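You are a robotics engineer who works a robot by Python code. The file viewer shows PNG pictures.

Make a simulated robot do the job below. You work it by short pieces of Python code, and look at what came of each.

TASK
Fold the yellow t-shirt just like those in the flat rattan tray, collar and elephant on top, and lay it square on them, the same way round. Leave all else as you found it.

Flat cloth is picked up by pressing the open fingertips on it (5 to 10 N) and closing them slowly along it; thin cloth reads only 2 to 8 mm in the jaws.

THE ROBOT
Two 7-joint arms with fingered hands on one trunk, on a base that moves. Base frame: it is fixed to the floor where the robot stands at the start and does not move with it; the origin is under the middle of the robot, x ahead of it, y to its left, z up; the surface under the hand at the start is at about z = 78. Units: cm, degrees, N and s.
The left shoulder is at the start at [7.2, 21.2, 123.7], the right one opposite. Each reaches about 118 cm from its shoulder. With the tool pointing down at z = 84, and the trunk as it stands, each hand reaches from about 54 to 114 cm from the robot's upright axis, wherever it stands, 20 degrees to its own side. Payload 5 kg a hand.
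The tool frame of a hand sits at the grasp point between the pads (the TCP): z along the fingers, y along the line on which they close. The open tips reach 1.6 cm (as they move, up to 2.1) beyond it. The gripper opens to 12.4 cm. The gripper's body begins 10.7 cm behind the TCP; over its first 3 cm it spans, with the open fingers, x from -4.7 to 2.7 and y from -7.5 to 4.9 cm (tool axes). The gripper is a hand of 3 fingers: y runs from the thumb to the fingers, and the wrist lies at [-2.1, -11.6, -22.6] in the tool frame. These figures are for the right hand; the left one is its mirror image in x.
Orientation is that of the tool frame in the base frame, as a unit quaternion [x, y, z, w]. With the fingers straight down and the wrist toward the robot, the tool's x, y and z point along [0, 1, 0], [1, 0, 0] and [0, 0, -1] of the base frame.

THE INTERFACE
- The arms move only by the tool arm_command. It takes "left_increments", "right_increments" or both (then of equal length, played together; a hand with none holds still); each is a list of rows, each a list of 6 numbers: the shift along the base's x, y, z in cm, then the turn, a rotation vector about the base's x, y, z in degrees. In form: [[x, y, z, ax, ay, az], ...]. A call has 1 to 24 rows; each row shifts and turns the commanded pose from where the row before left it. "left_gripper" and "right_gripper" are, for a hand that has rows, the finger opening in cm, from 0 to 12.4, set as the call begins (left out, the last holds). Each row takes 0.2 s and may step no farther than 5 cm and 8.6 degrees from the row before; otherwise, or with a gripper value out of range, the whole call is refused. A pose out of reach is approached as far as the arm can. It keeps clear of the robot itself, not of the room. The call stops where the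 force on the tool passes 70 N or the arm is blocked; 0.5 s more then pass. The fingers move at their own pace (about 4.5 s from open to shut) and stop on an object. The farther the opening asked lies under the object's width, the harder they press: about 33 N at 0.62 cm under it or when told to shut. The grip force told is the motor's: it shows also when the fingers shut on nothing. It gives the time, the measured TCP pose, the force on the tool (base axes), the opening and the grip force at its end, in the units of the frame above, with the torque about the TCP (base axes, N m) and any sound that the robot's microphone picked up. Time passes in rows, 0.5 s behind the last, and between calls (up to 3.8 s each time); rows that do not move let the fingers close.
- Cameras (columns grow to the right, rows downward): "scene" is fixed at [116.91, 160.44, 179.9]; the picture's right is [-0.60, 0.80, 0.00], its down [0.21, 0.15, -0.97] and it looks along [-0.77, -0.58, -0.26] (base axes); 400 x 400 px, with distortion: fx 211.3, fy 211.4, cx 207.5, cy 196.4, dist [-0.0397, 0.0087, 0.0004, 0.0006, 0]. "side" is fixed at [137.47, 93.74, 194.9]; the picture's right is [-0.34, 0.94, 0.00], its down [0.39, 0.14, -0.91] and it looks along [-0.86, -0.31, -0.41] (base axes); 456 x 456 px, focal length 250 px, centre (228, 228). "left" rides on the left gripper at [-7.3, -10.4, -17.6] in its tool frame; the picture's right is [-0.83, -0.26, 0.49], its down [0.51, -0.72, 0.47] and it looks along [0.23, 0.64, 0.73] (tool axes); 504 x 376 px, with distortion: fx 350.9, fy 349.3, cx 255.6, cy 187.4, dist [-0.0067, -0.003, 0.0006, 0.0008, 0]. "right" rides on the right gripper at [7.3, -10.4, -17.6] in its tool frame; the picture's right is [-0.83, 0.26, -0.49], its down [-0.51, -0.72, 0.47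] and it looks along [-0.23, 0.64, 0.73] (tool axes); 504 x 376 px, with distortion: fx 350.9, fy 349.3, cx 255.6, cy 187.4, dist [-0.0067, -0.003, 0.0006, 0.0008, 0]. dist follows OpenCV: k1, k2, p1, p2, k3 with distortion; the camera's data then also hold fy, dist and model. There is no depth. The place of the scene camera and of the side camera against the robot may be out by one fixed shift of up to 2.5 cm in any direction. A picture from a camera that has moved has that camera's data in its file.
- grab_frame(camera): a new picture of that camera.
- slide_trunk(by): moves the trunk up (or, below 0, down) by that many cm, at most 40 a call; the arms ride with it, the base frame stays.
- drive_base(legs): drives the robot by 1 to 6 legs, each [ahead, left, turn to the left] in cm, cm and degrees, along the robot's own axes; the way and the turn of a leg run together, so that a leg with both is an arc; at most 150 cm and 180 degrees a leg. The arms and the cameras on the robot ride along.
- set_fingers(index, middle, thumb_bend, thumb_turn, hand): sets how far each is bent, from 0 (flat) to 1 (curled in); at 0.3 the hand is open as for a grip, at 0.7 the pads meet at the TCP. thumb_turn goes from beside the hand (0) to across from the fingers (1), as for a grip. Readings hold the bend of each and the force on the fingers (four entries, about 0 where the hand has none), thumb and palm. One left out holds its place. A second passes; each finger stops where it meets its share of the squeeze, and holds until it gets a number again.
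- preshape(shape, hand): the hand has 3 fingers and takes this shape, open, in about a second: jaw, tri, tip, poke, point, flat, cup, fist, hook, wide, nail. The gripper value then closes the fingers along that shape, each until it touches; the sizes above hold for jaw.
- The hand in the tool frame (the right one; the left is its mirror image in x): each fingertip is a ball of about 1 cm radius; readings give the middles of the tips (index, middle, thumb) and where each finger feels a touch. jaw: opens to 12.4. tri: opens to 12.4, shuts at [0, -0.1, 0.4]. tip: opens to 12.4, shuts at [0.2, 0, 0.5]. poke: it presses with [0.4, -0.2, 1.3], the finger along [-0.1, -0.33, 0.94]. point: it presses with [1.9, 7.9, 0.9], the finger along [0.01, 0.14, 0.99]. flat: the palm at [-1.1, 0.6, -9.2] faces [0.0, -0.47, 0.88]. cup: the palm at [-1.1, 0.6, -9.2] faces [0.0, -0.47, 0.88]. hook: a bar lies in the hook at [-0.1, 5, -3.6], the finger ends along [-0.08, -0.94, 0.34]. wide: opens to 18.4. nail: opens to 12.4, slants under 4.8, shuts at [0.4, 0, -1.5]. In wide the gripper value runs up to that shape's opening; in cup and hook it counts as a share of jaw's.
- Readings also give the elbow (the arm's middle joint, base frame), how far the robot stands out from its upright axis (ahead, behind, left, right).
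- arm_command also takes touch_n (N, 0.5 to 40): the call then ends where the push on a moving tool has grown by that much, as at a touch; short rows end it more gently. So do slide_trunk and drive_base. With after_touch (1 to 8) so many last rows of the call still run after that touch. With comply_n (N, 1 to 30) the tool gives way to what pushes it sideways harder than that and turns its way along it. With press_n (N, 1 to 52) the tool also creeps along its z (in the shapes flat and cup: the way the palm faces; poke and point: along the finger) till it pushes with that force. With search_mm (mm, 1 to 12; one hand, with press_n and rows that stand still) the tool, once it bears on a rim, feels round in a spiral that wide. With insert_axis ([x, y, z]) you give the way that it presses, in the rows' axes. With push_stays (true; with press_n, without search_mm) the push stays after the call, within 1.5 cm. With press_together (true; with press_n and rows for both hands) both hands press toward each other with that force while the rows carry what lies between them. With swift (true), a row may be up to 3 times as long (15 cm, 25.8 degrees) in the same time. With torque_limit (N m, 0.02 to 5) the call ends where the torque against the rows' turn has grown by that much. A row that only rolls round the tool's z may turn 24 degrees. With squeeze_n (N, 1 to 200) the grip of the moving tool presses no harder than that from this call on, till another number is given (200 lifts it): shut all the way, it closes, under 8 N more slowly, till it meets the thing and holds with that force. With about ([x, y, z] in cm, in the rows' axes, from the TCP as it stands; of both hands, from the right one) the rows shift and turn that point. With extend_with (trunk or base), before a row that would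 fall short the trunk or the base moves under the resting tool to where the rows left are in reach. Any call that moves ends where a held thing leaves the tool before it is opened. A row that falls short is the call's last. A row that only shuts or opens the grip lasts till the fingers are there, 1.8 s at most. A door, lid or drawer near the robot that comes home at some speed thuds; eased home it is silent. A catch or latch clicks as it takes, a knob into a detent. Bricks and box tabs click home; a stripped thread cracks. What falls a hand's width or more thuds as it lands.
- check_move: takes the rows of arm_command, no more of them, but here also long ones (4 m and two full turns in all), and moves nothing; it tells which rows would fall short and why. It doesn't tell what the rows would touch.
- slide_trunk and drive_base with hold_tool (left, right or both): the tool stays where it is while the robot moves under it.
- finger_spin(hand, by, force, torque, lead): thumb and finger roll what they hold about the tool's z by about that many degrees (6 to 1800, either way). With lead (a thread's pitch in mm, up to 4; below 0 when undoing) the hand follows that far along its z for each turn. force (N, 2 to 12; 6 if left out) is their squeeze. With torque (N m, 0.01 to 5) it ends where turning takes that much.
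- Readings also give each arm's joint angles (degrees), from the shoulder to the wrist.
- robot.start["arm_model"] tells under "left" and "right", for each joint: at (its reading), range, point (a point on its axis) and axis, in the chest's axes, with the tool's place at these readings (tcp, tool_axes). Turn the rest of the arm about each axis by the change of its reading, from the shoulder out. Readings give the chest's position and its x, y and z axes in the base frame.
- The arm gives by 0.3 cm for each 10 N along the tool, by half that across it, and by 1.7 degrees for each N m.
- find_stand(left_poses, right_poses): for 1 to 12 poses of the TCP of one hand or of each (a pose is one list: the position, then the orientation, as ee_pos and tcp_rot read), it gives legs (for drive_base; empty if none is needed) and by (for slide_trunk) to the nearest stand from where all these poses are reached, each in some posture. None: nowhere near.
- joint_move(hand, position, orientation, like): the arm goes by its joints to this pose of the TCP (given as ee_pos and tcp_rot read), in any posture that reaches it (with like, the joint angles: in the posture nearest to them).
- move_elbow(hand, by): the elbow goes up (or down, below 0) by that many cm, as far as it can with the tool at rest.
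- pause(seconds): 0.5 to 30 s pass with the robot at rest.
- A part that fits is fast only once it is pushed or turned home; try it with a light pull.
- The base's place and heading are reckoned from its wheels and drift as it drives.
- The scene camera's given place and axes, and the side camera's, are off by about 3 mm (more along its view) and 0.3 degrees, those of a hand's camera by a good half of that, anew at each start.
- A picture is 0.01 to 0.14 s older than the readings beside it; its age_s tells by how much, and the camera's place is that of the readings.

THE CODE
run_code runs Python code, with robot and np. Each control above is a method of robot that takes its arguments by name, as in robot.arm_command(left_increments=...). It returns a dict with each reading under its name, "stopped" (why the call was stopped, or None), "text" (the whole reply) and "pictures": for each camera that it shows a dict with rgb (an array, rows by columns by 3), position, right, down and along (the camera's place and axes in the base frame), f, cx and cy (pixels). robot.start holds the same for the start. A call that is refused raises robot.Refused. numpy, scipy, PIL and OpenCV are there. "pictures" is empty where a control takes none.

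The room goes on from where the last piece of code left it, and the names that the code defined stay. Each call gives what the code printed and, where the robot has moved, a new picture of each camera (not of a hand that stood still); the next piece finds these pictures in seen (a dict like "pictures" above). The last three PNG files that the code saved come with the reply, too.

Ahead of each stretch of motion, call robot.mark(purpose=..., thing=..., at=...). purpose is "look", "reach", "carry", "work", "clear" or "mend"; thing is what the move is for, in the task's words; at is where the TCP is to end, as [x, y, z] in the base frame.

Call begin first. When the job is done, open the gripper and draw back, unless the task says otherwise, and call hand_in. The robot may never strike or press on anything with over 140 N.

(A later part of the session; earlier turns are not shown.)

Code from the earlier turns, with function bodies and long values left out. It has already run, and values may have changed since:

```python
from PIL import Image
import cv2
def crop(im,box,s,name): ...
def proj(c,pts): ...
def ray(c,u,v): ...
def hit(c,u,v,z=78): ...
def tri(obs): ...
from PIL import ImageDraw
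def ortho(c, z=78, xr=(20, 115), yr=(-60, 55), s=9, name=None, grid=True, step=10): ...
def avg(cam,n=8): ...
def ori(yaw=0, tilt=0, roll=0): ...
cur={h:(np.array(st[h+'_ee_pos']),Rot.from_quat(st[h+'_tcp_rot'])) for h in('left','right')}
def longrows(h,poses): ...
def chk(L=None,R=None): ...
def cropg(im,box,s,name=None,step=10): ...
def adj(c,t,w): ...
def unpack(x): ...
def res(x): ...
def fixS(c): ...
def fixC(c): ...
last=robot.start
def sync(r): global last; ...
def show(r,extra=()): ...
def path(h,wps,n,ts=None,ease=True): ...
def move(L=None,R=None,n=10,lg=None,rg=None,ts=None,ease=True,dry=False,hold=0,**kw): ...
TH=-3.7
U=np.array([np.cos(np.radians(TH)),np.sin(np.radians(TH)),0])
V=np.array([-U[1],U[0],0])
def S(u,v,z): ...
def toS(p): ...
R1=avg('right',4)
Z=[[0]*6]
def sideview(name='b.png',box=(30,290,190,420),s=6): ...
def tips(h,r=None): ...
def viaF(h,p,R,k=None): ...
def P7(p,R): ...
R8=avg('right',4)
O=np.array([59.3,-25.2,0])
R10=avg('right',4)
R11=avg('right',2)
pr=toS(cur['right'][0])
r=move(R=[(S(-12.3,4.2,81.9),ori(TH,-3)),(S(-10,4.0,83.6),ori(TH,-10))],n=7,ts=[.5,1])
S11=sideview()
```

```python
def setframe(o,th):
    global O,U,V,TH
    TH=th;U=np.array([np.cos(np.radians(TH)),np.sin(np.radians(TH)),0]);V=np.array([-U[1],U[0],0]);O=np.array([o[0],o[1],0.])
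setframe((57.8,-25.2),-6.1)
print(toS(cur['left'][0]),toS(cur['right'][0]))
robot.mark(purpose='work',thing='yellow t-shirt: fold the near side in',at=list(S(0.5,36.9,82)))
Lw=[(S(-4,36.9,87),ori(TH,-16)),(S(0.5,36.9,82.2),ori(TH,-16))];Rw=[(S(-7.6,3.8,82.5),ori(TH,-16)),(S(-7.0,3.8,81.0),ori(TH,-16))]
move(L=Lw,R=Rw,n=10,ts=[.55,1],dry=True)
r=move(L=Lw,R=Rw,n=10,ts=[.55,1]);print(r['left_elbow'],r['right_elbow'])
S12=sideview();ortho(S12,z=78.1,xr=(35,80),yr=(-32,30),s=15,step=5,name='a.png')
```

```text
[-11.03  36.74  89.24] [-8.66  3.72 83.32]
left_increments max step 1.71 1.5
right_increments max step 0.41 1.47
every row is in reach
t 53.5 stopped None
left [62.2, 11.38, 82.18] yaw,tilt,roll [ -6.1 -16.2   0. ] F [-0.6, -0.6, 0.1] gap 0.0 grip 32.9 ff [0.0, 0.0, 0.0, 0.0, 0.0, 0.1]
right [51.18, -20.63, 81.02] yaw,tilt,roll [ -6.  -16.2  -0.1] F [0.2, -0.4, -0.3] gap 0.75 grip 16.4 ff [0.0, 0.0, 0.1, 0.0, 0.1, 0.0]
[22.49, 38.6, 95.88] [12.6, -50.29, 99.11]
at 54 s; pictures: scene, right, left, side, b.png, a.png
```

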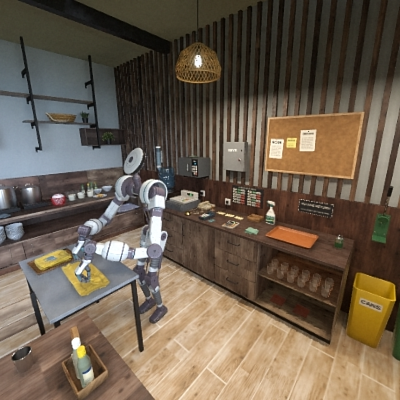

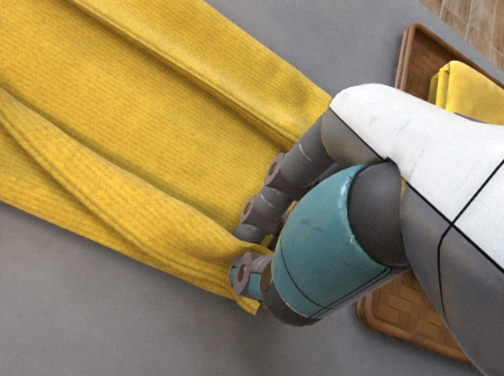

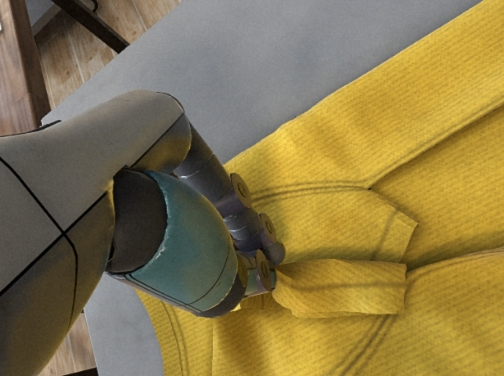

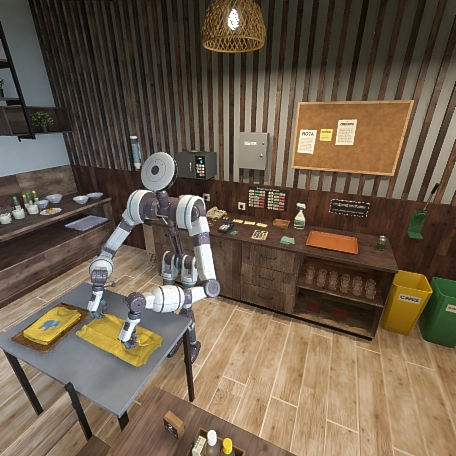

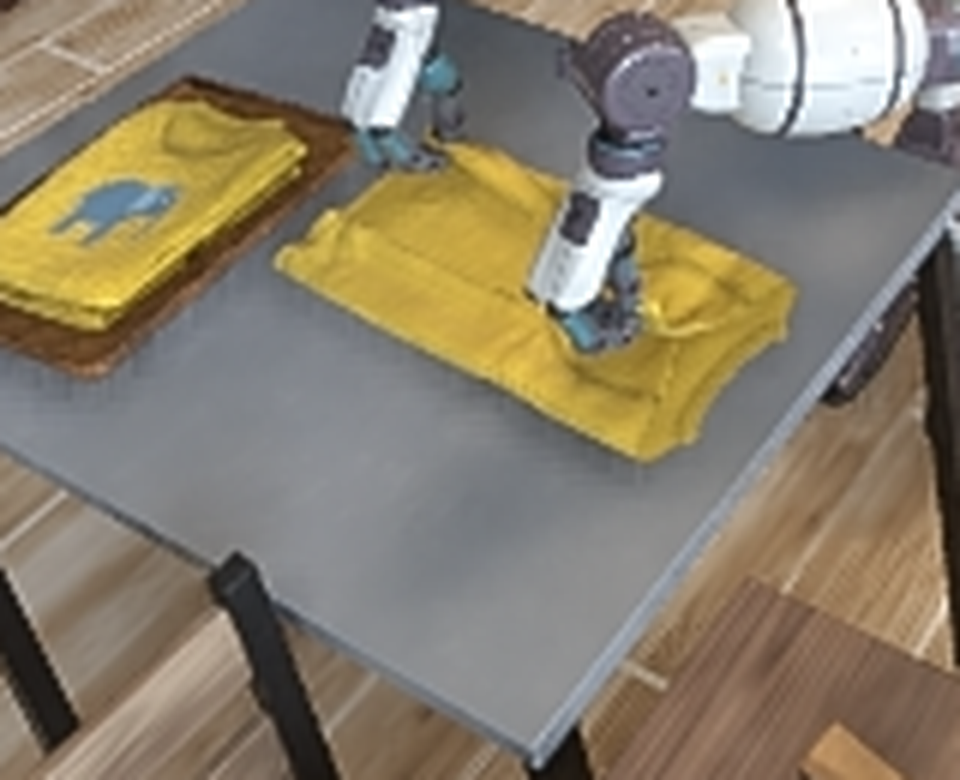

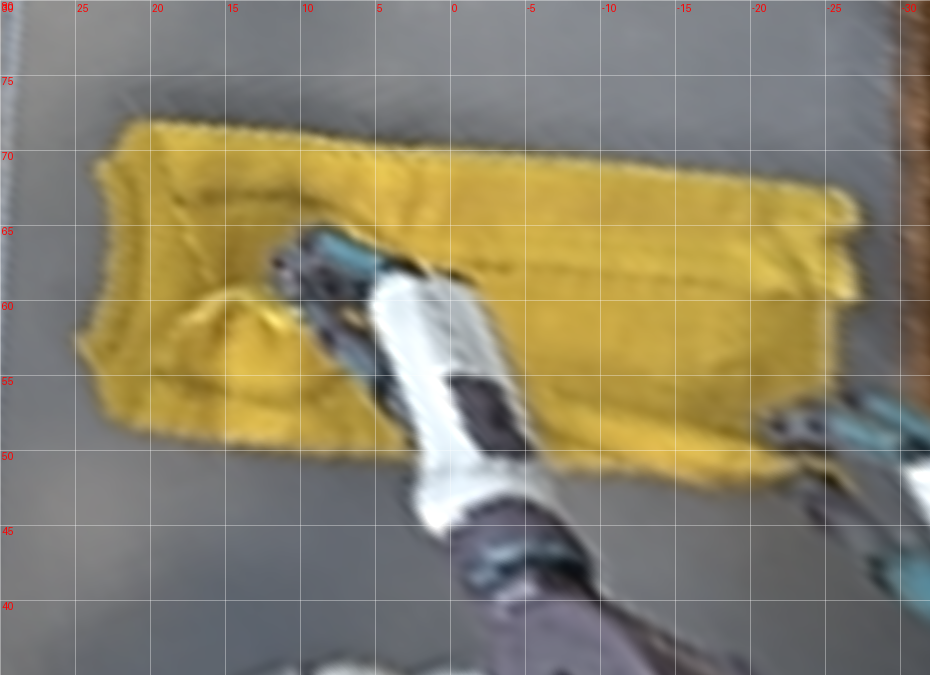

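```python
R12=avg('right',3);ortho(R12,z=78.4,xr=(40,75),yr=(-32,8),s=22,step=2,name='c.png')
print([toS(p) for p in tips('left')],[toS(p) for p in tips('right')])
robot.mark(purpose='work',thing='yellow t-shirt: let go of the near flap and smooth it flat',at=list(S(9,37.3,82)))
# opening: the thumb stays behind the held edge while the fingers go on
r=move(L=[(S(2.6,37.1,81.9),ori(TH,-2))],R=[(S(-5.0,3.6,80.9),ori(TH,-2))],n=7,lg=3.2,rg=3.2,ease=False)
print([toS(p) for p in tips('left')],[toS(p) for p in tips('right')])
S13=sideview()
```

```text
[array([ 0.63, 35.89, 81.56]), array([ 0.7 , 38.42, 81.71]), array([-0.29, 37.03, 82.07])] [array([-6.25,  4.78, 80.31]), array([-6.24,  2.29, 80.37]), array([-8.1 ,  4.08, 81.13])]
t 60.0 stopped None
left [64.28, 11.41, 81.92] yaw,tilt,roll [-6.2 -1.9 -0.3] F [-0.1, -0.1, -0.2] gap 3.46 grip 0.1 ff [0.0, 0.0, 0.0, 0.0, 0.1, 0.0]
right [53.22, -21.16, 80.91] yaw,tilt,roll [-6.3 -1.8  0.1] F [-0.3, -0.1, -0.1] gap 3.14 grip 0.0 ff [0.0, 0.0, 0.0, 0.0, 0.1, 0.0]
[array([ 5.04, 36.09, 81.35]), array([ 5.05, 38.73, 81.35]), array([-0.14, 37.14, 81.67])] [array([-2.4 ,  4.42, 80.3 ]), array([-2.38,  1.82, 80.27]), array([-7.73,  3.46, 80.57])]
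at 60 s; pictures: scene, right, left, side, c.png, b.png
```

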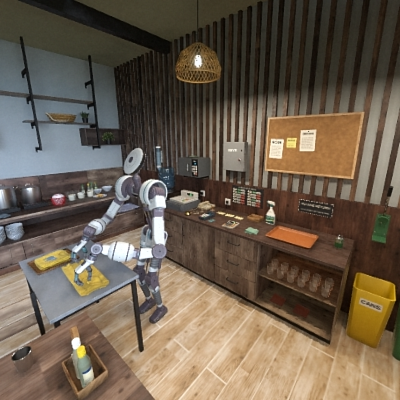

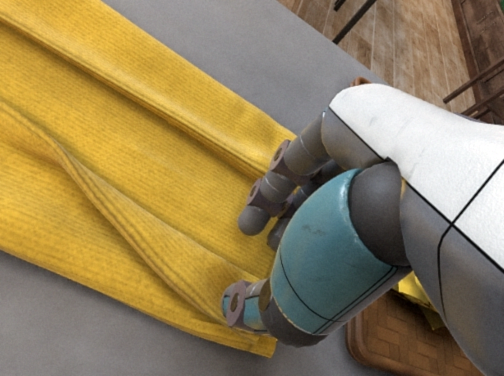

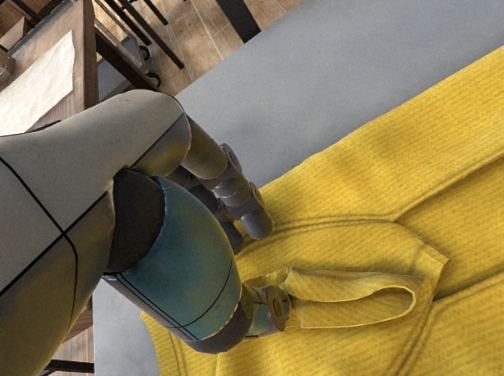

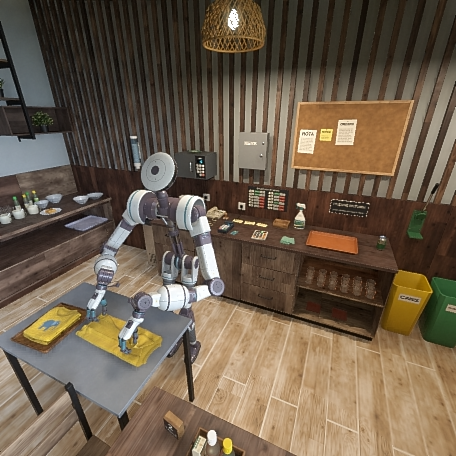

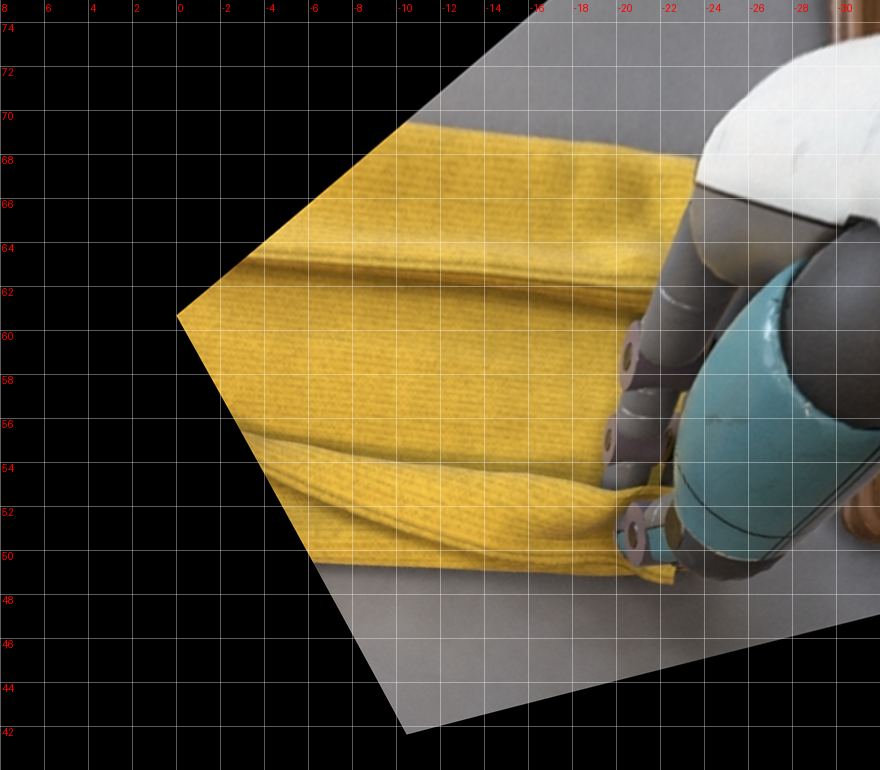

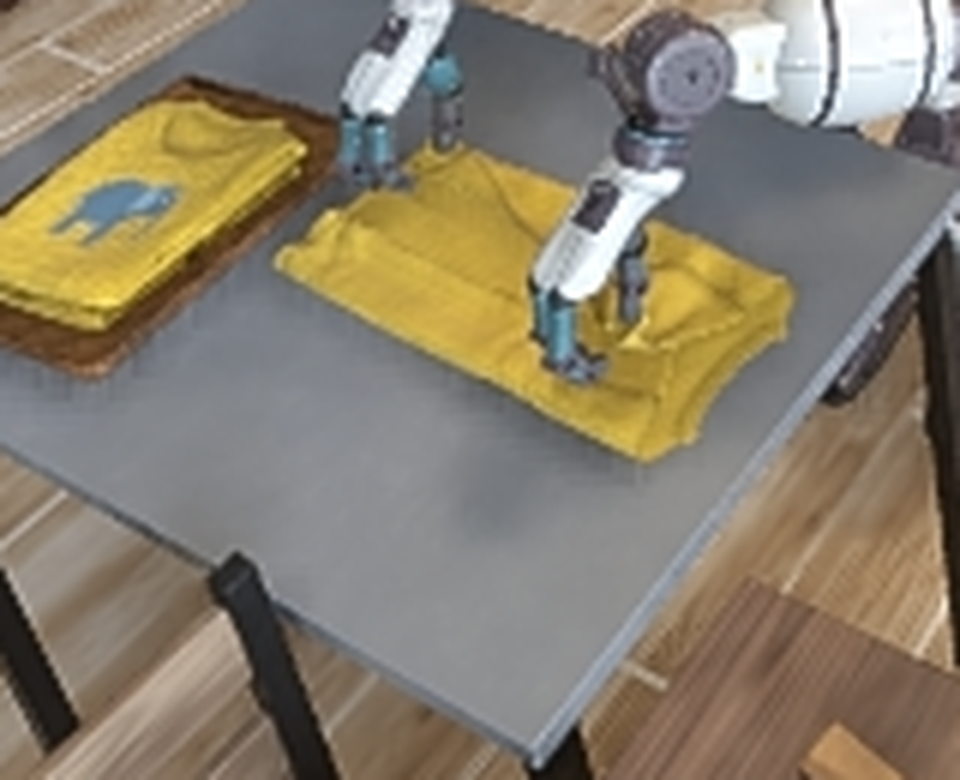

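```python
L13=avg('left',4);R13=avg('right',4)
def orthoS(c,z,ur,vr,s,name=None,step=2):
    us=np.arange(ur[1],ur[0],-1/s);vs=np.arange(vr[1],vr[0],-1/s);A,B=np.meshgrid(us,vs,indexing='ij')
    pts=O+A[...,None]*U+B[...,None]*V+[0,0,z];uv=np.nan_to_num(proj(c,pts),nan=-10).astype(np.float32)
    I=Image.fromarray(cv2.remap(c['rgb'],uv[...,0],uv[...,1],cv2.INTER_CUBIC));d=ImageDraw.Draw(I,'RGBA')
    for x in range(int(np.ceil(ur[0]/step))*step,int(ur[1])+1,step):
        d.line([(0,(ur[1]-x)*s),(I.width,(ur[1]-x)*s)],fill=(255,255,255,70)); d.text((2,(ur[1]-x)*s),str(x),fill=(255,0,0,255))
    for y in range(int(np.ceil(vr[0]/step))*step,int(vr[1])+1,step):
        d.line([((vr[1]-y)*s,0),((vr[1]-y)*s,I.height)],fill=(255,255,255,70)); d.text(((vr[1]-y)*s+2,2),str(y),fill=(255,0,0,255))
    if name:I.save(name)
    return I
orthoS(L13,79.8,(-12,12),(22,52),32,'a.png');orthoS(R13,79.2,(-14,12),(-5,26),32,'b.png');orthoS(S13,79.5,(-14,14),(-5,54),20,'c.png')
```

```text
at 60 s; pictures: a.png, b.png, c.png
```

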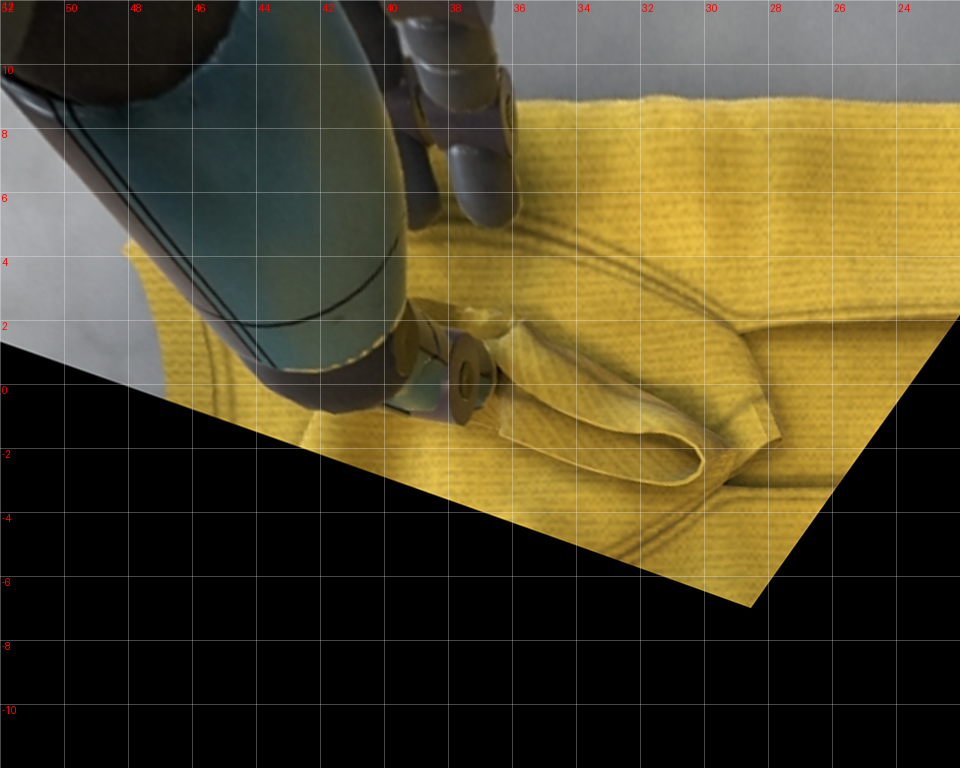

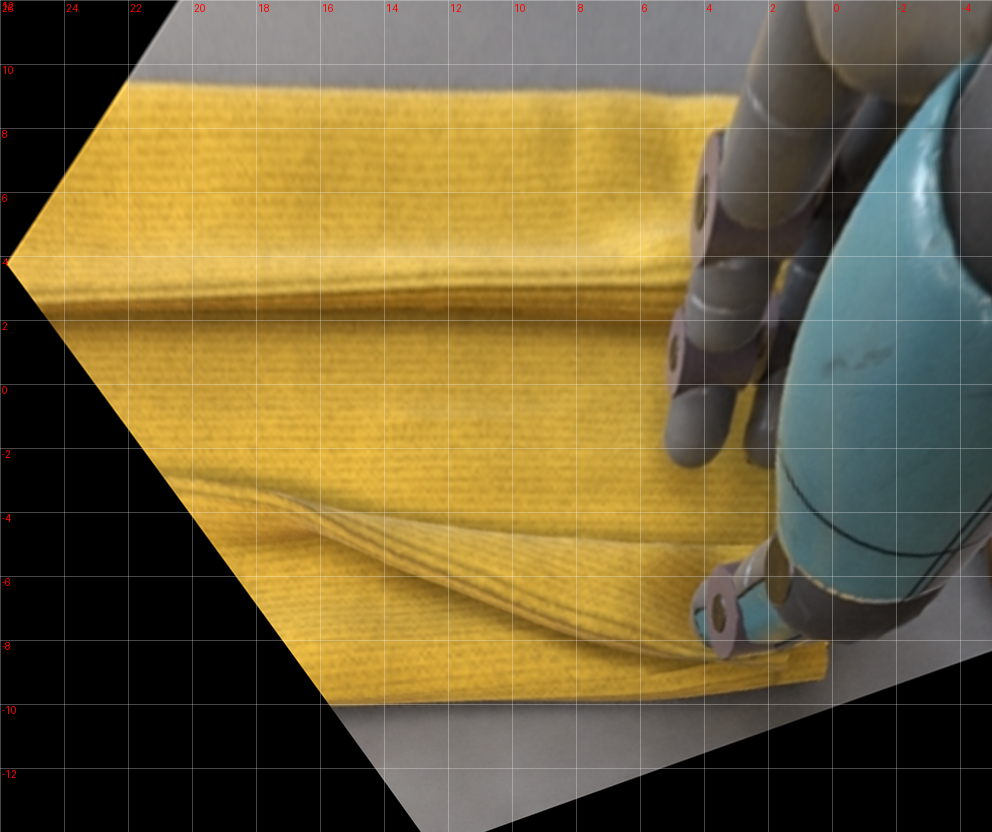

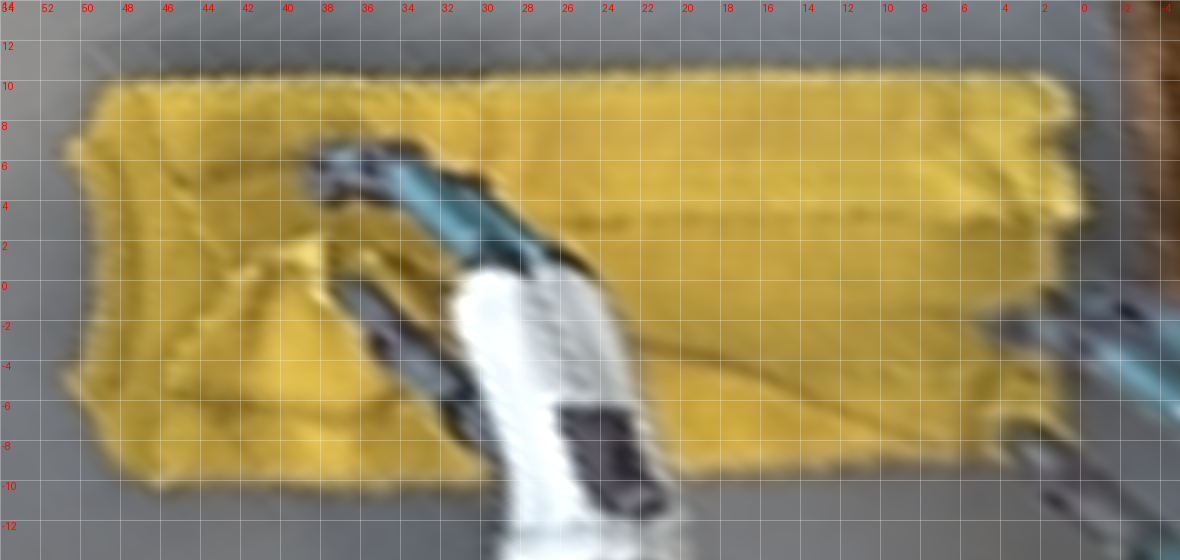

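```python
Lw=[viaF('left',S(0.4,37.2,81.15),ori(TH,3),2),viaF('left',S(4,37.4,81.0),ori(TH,8),2),viaF('left',S(7.0,37.6,81.0),ori(TH,8),2)]
Rw=[viaF('right',S(-7.3,3.6,80.15),ori(TH,4),2),viaF('right',S(-4,3.8,80.05),ori(TH,12),2),viaF('right',S(-1.5,3.8,80.1),ori(TH,14),2)]
r=move(L=Lw,R=Rw,n=10,ts=[.22,.62,1])
S14=sideview();L14=avg('left',3);R14=avg('right',3)
a=orthoS(L14,79.5,(-14,14),(22,54),20);b=orthoS(R14,79.0,(-14,14),(-5,22),20);c=orthoS(S14,79.2,(-14,14),(-5,54),20)
Image.fromarray(np.vstack([np.hstack([a,b]),c])).save('a.png')
```

```text
t 62.6 stopped None
left [71.32, 11.18, 81.67] yaw,tilt,roll [-6.1  8.2  0.2] F [0.1, 0.1, 0.0] gap 3.46 grip 0.1 ff [0.0, 0.1, 0.0, 0.0, 0.0, 0.0]
right [59.23, -21.46, 81.13] yaw,tilt,roll [-6.  14.1  0. ] F [-0.1, 0.3, -0.1] gap 3.14 grip 0.0 ff [0.0, 0.0, 0.0, 0.1, 0.0, 0.0]
at 63 s; pictures: scene, right, left, side, b.png, a.png
```

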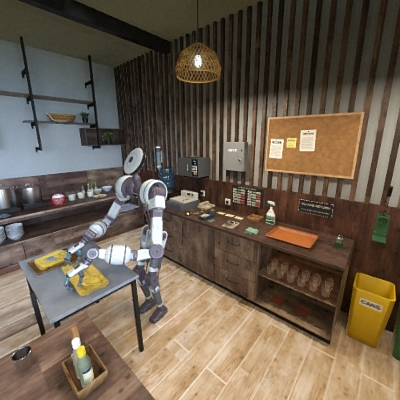

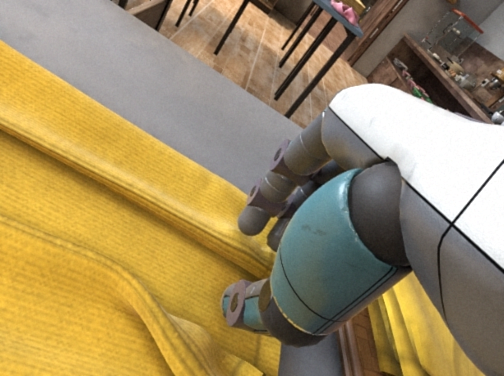

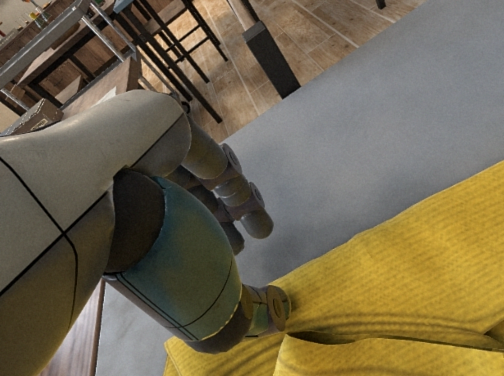

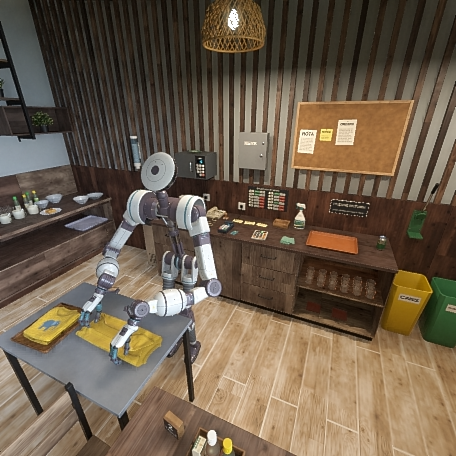

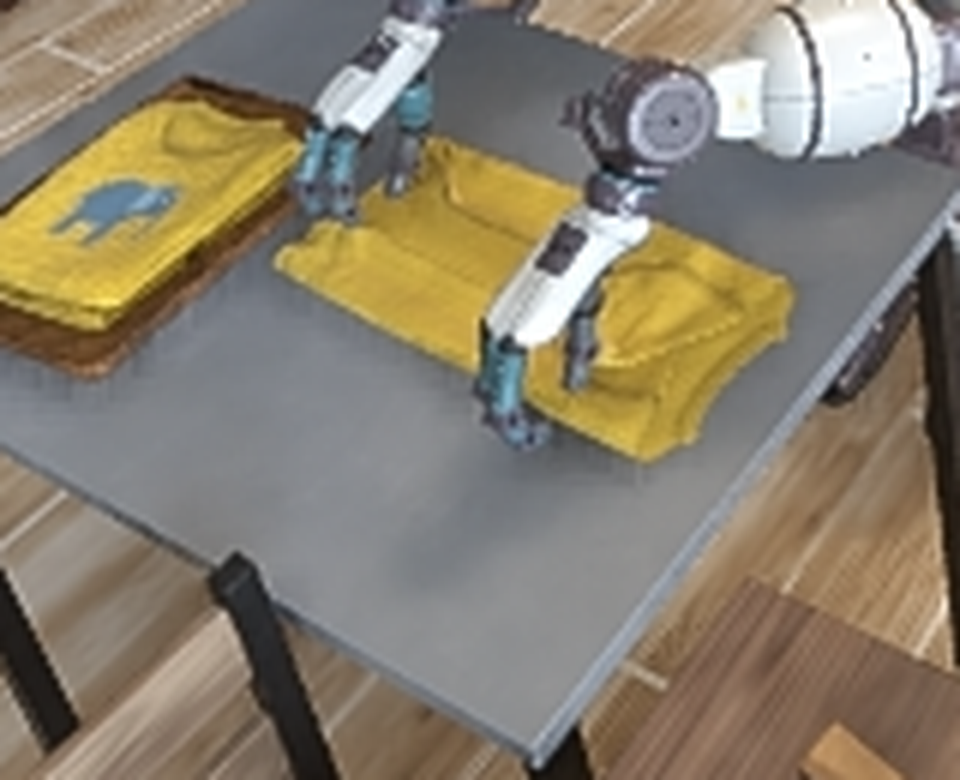

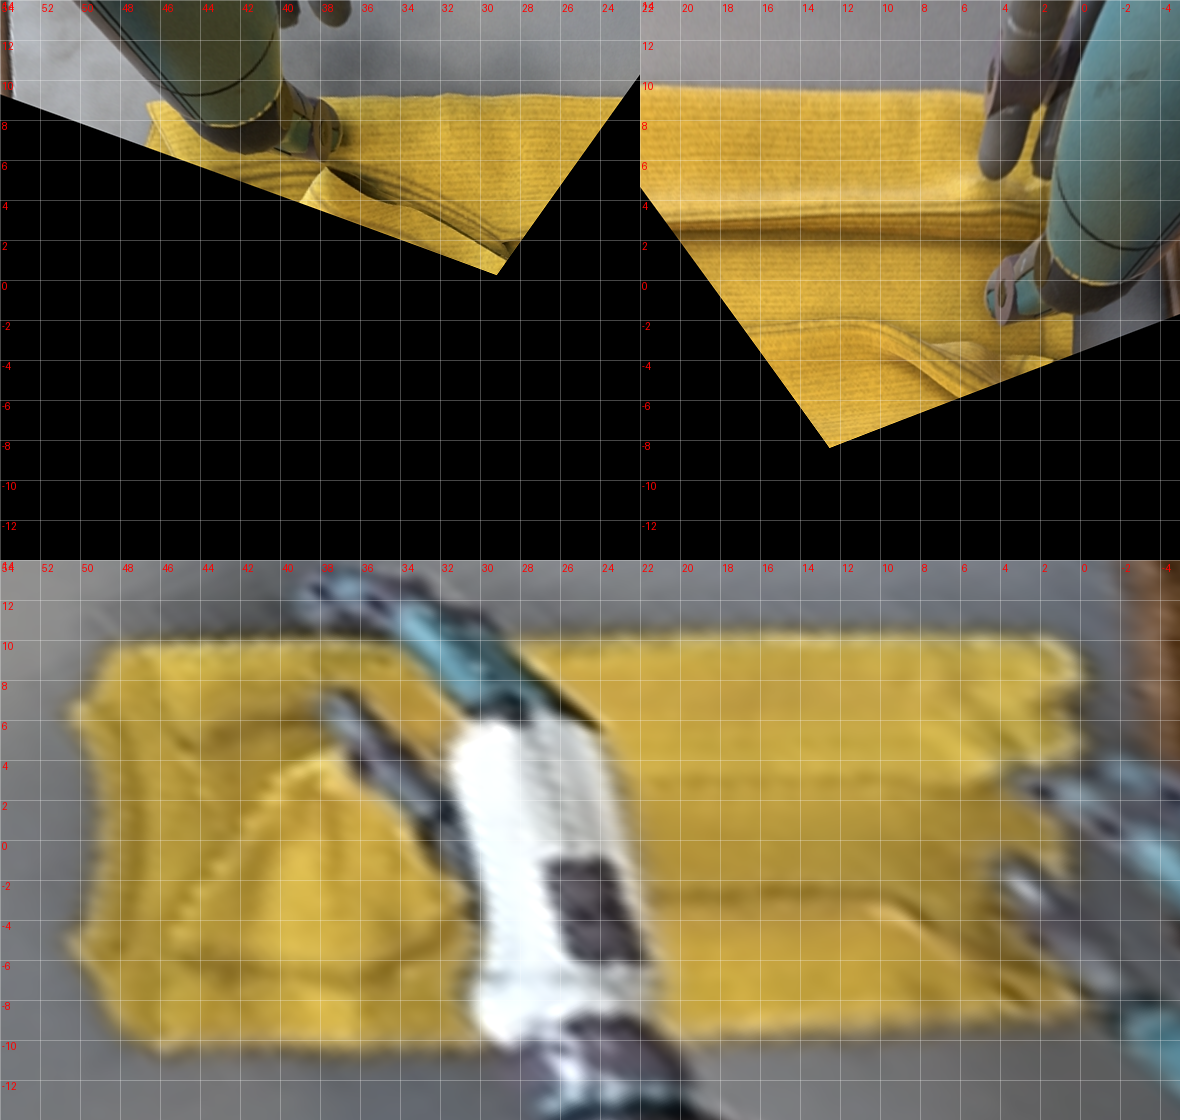

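```python
print('sample collar tip',[hit(R8,338,372,z) for z in (81,81.7)])
robot.mark(purpose='work',thing='yellow t-shirt: smooth the near hem corner flat',at=list(S(-12.5,3,83)))
Rw=[viaF('right',S(0,3.6,84.3),ori(TH,2)),viaF('right',S(-10,3,83),ori(TH,-12))]
Lw=[(S(7,38.5,87),ori(-18,2)),(S(0,42,90),ori(-50,0))]
move(L=Lw,R=Rw,n=10,ts=[.4,1],dry=True)
r=move(L=Lw,R=Rw,n=10,ts=[.4,1])
S15=sideview();L15=avg('left',3);R15=avg('right',3)
orthoS(R15,79.2,(-14,14),(-5,22),32,'a.png');orthoS(S15,79.0,(-14,14),(-5,54),20,'c.png')
```

```text
sample collar tip [array([ 54.25, -39.26,  81.  ]), array([ 54.17, -38.71,  81.7 ])]
left_increments max step 1.73 6.88
right_increments max step 1.99 3.67
every row is in reach
t 65.2 stopped None
left [62.35, 16.56, 90.04] yaw,tilt,roll [-50.   -0.1   0.1] F [0.3, -0.2, 0.0] gap 3.46 grip 0.0 ff [0.0, 0.0, 0.0, 0.1, 0.0, 0.0]
right [45.77, -20.46, 84.08] yaw,tilt,roll [ -6.1 -12.2   0.2] F [0.3, -0.1, -0.2] gap 3.14 grip 0.0 ff [0.0, 0.0, 0.0, 0.0, 0.0, 0.0]
at 65 s; pictures: scene, right, left, side, b.png, a.png, c.png
```

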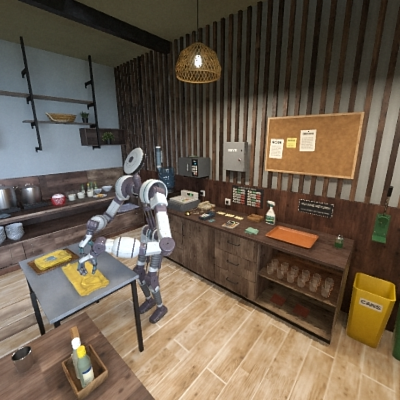

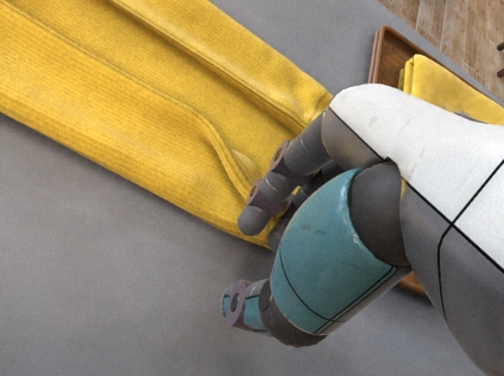

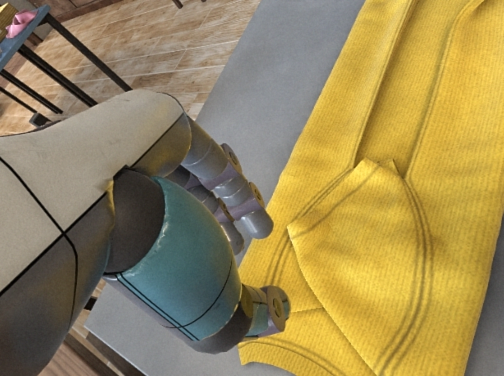

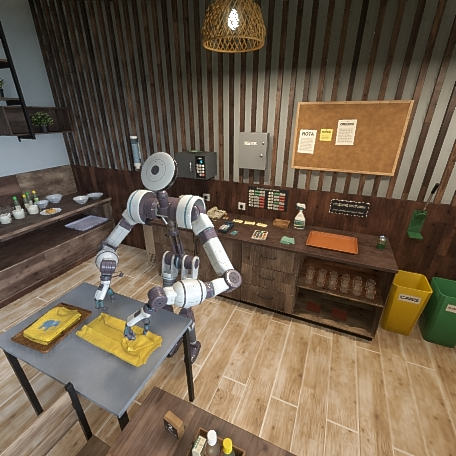

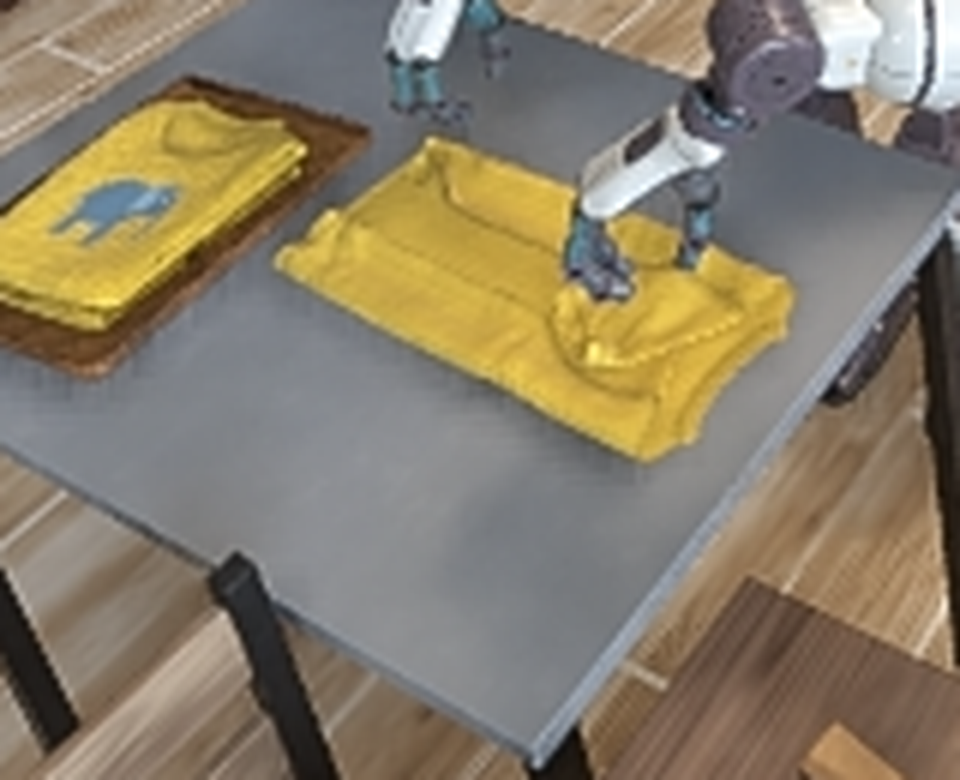

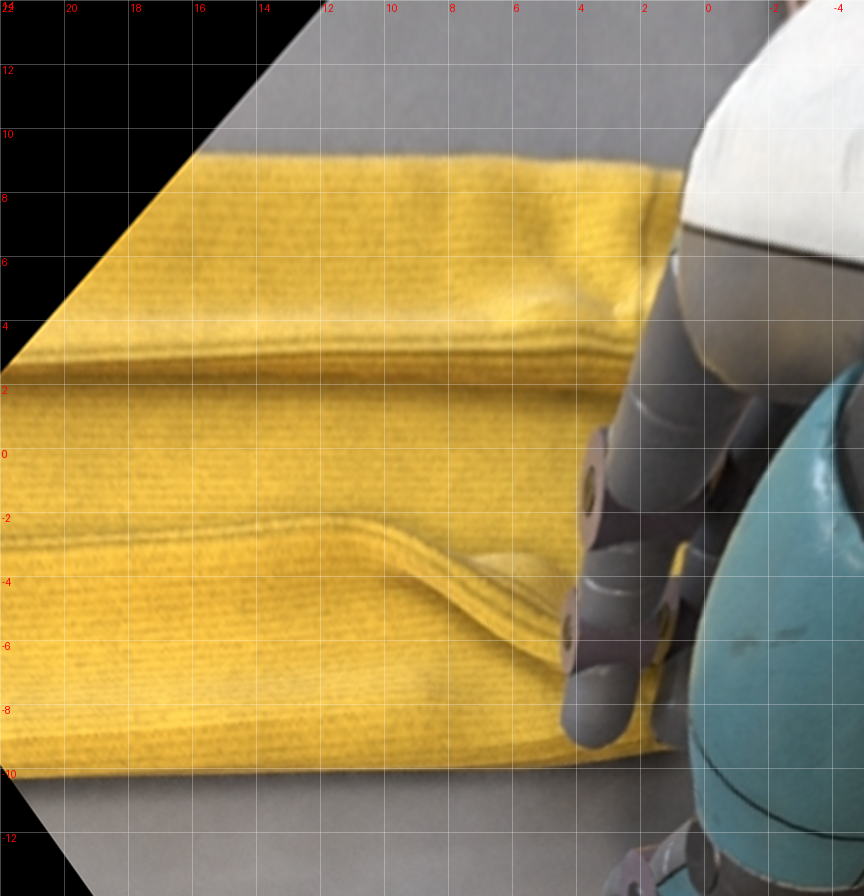

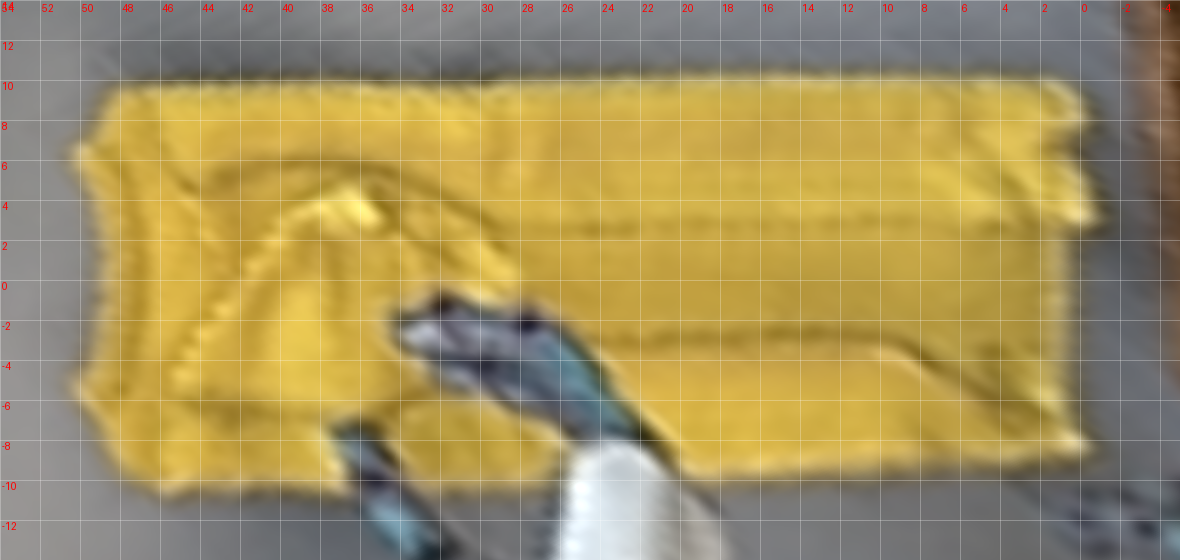

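```python
Rw=[viaF('right',S(-9.6,2.9,79.9),ori(TH,-14)),viaF('right',S(-6,2.9,79.7),ori(TH,-14)),viaF('right',S(-2,2.9,79.8),ori(TH,-14)),viaF('right',S(0.3,3.6,83.5),ori(TH+4,-10))]
r=move(R=Rw,n=15,ts=[.24,.5,.78,1])
S16=sideview();L16=avg('left',3);R16=avg('right',3)
orthoS(R16,79.0,(-14,14),(-5,22),32,'a.png')
a=orthoS(S16,79.0,(-14,14),(-5,54),20);b=orthoS(L16,79.0,(-14,14),(-5,54),20);Image.fromarray(np.vstack([a,b])).save('c.png')
```

```text
t 68.7 stopped None
left [62.34, 16.55, 90.02] yaw,tilt,roll [-49.9  -0.1   0.1] F [0.1, -0.2, 0.1] gap 3.46 grip 0.0 ff [0.0, 0.1, 0.0, 0.0, 0.0, 0.0]
right [56.01, -21.25, 84.48] yaw,tilt,roll [ -2.4 -10.    0. ] F [-0.2, -0.1, -0.7] gap 3.14 grip 0.1 ff [0.0, 0.0, 0.0, 0.0, 0.0, 0.0]
at 69 s; pictures: scene, right, side, b.png, a.png, c.png
```

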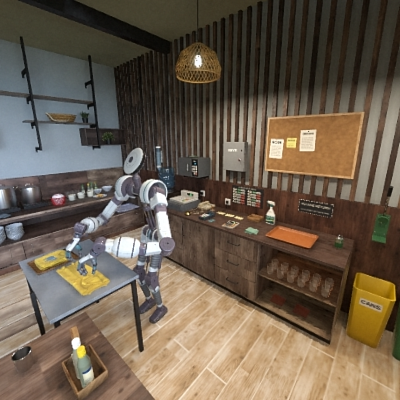

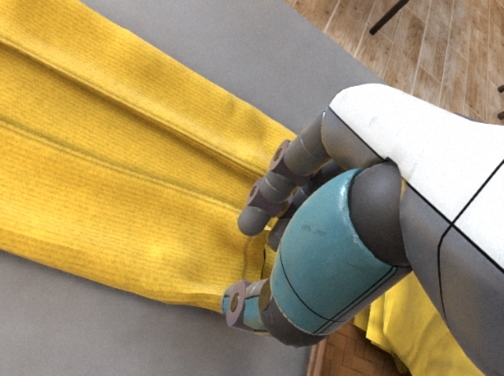

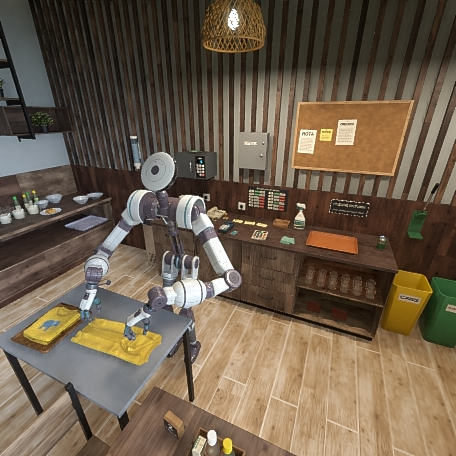

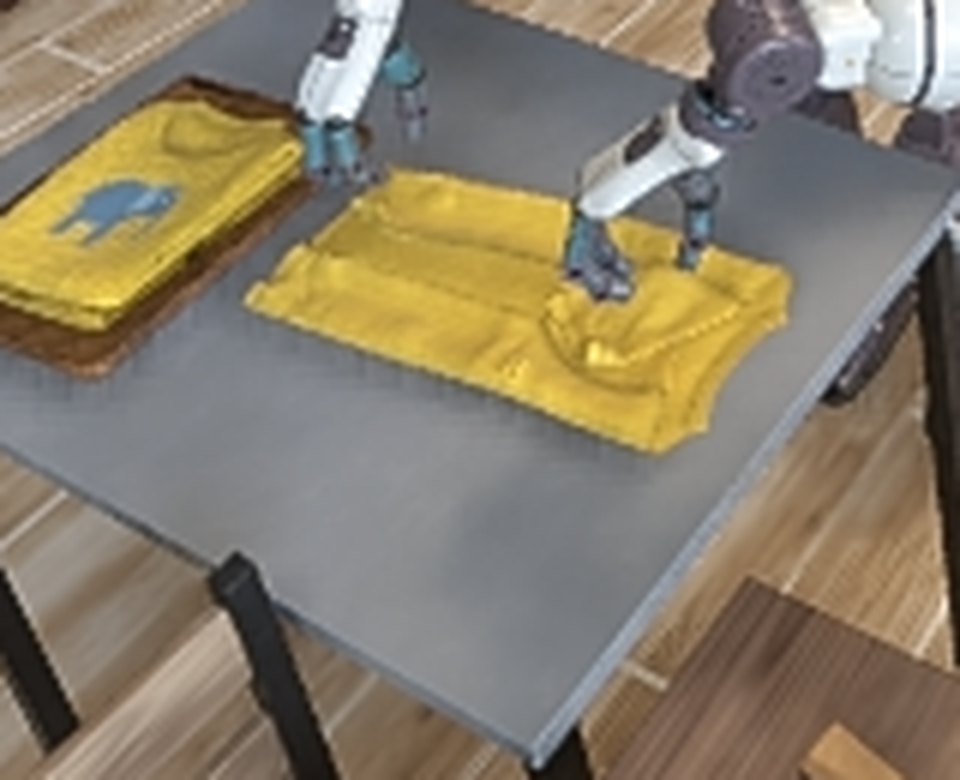

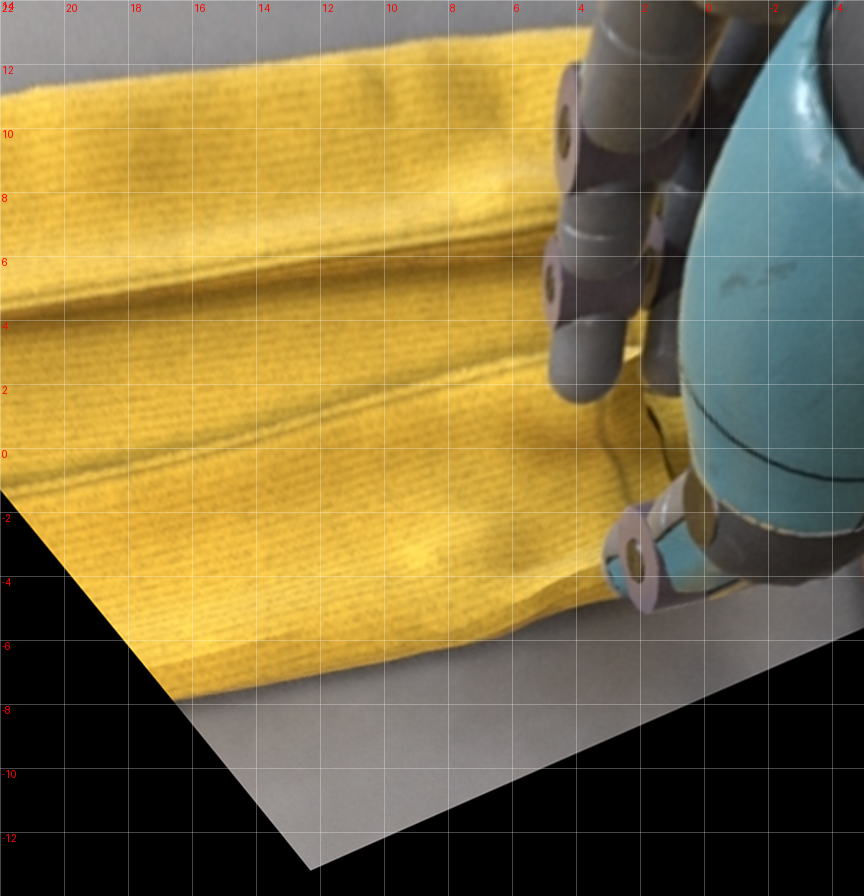

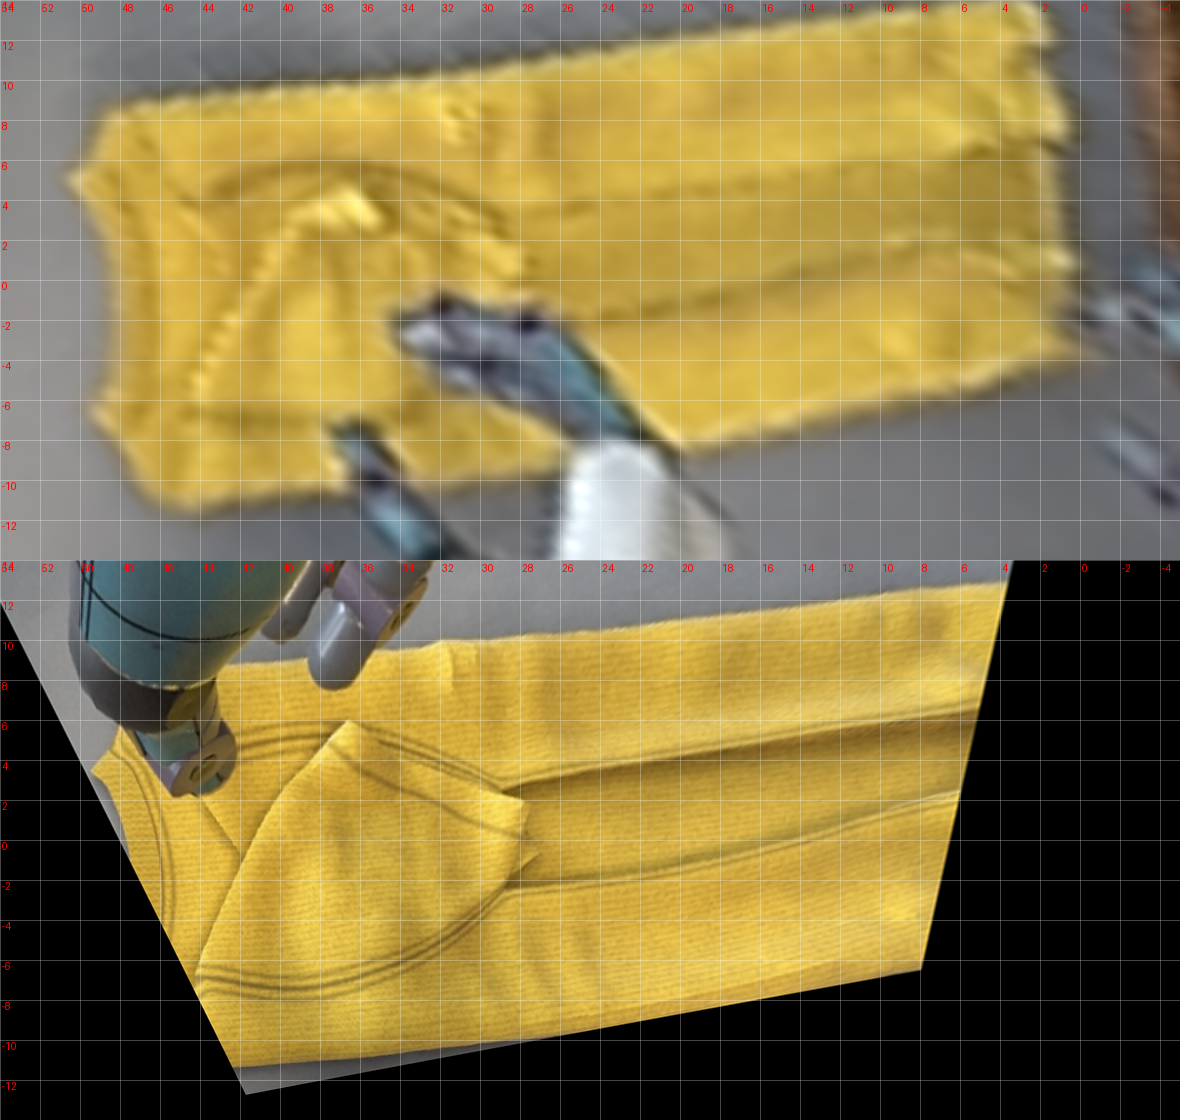

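```python
setframe((62.4,-25.0),0)
a=orthoS(S16,78.6,(-14,14),(-5,54),20);b=orthoS(L16,78.6,(-14,14),(-5,54),20);Image.fromarray(np.vstack([a,b])).save('c.png')
# sample
ims=[ortho(c,z=81.5,xr=(50,85),yr=(-58,-28),s=16,step=5) for c in (R8,R1,S16)]
Image.fromarray(np.hstack(ims)).save('a.png')
def wp(p,y,t=0,r=0):return (np.array(p,float),ori(y,t,r))
Lw=[wp(S(-7,45,84),-90),wp(S(-7,45,80),-90),wp(S(-7,24,101),-90),wp(S(-7,3,82),-90,-15),wp(S(-7,3,80),-90)]
Rw=[wp(S(7,35,88),70),wp(S(7,45,80),90),wp(S(7,24,101),90),wp(S(7,3,82),90,15),wp(S(7,3,80),90)]
def ck(L,R):
    t=chk(L,R)['text'];print('\n'.join(x for x in t.split('\n') if 'fingertips at' not in x));print('--')
ck(Lw,Rw)
for nm,(yl,yr) in dict(a=(0,180),b=(-90,90),c=(45,135),d=(0,90)).items():
    print(nm)
    ck(Lw+[wp(S(-7,3,80),yl),wp((60,-24,104),yl-45),wp((78,-36,108),yl-90),wp((58,-36,84),yl-90)],Rw+[wp(S(7,3,80),yr),wp((70,-34,104),yr-45),wp((78,-50,108),yr-90),wp((58,-50,84),yr-90)])
```

```text
every row is in reach
--
a
every row is in reach
--
b
left hand would fall short: row 8, 9 (row 8: joint 2 at its end (1 is at the shoulder); short by 11.3 cm and 23.0 degrees; the last pose is in reach with the trunk moved by -20.0 cm; with extend_with the robot looks for a place from which the rows are in reach)
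--
c
every row is in reach
--
d
every row is in reach
--
at 69 s; pictures: scene, side, c.png, a.png
```

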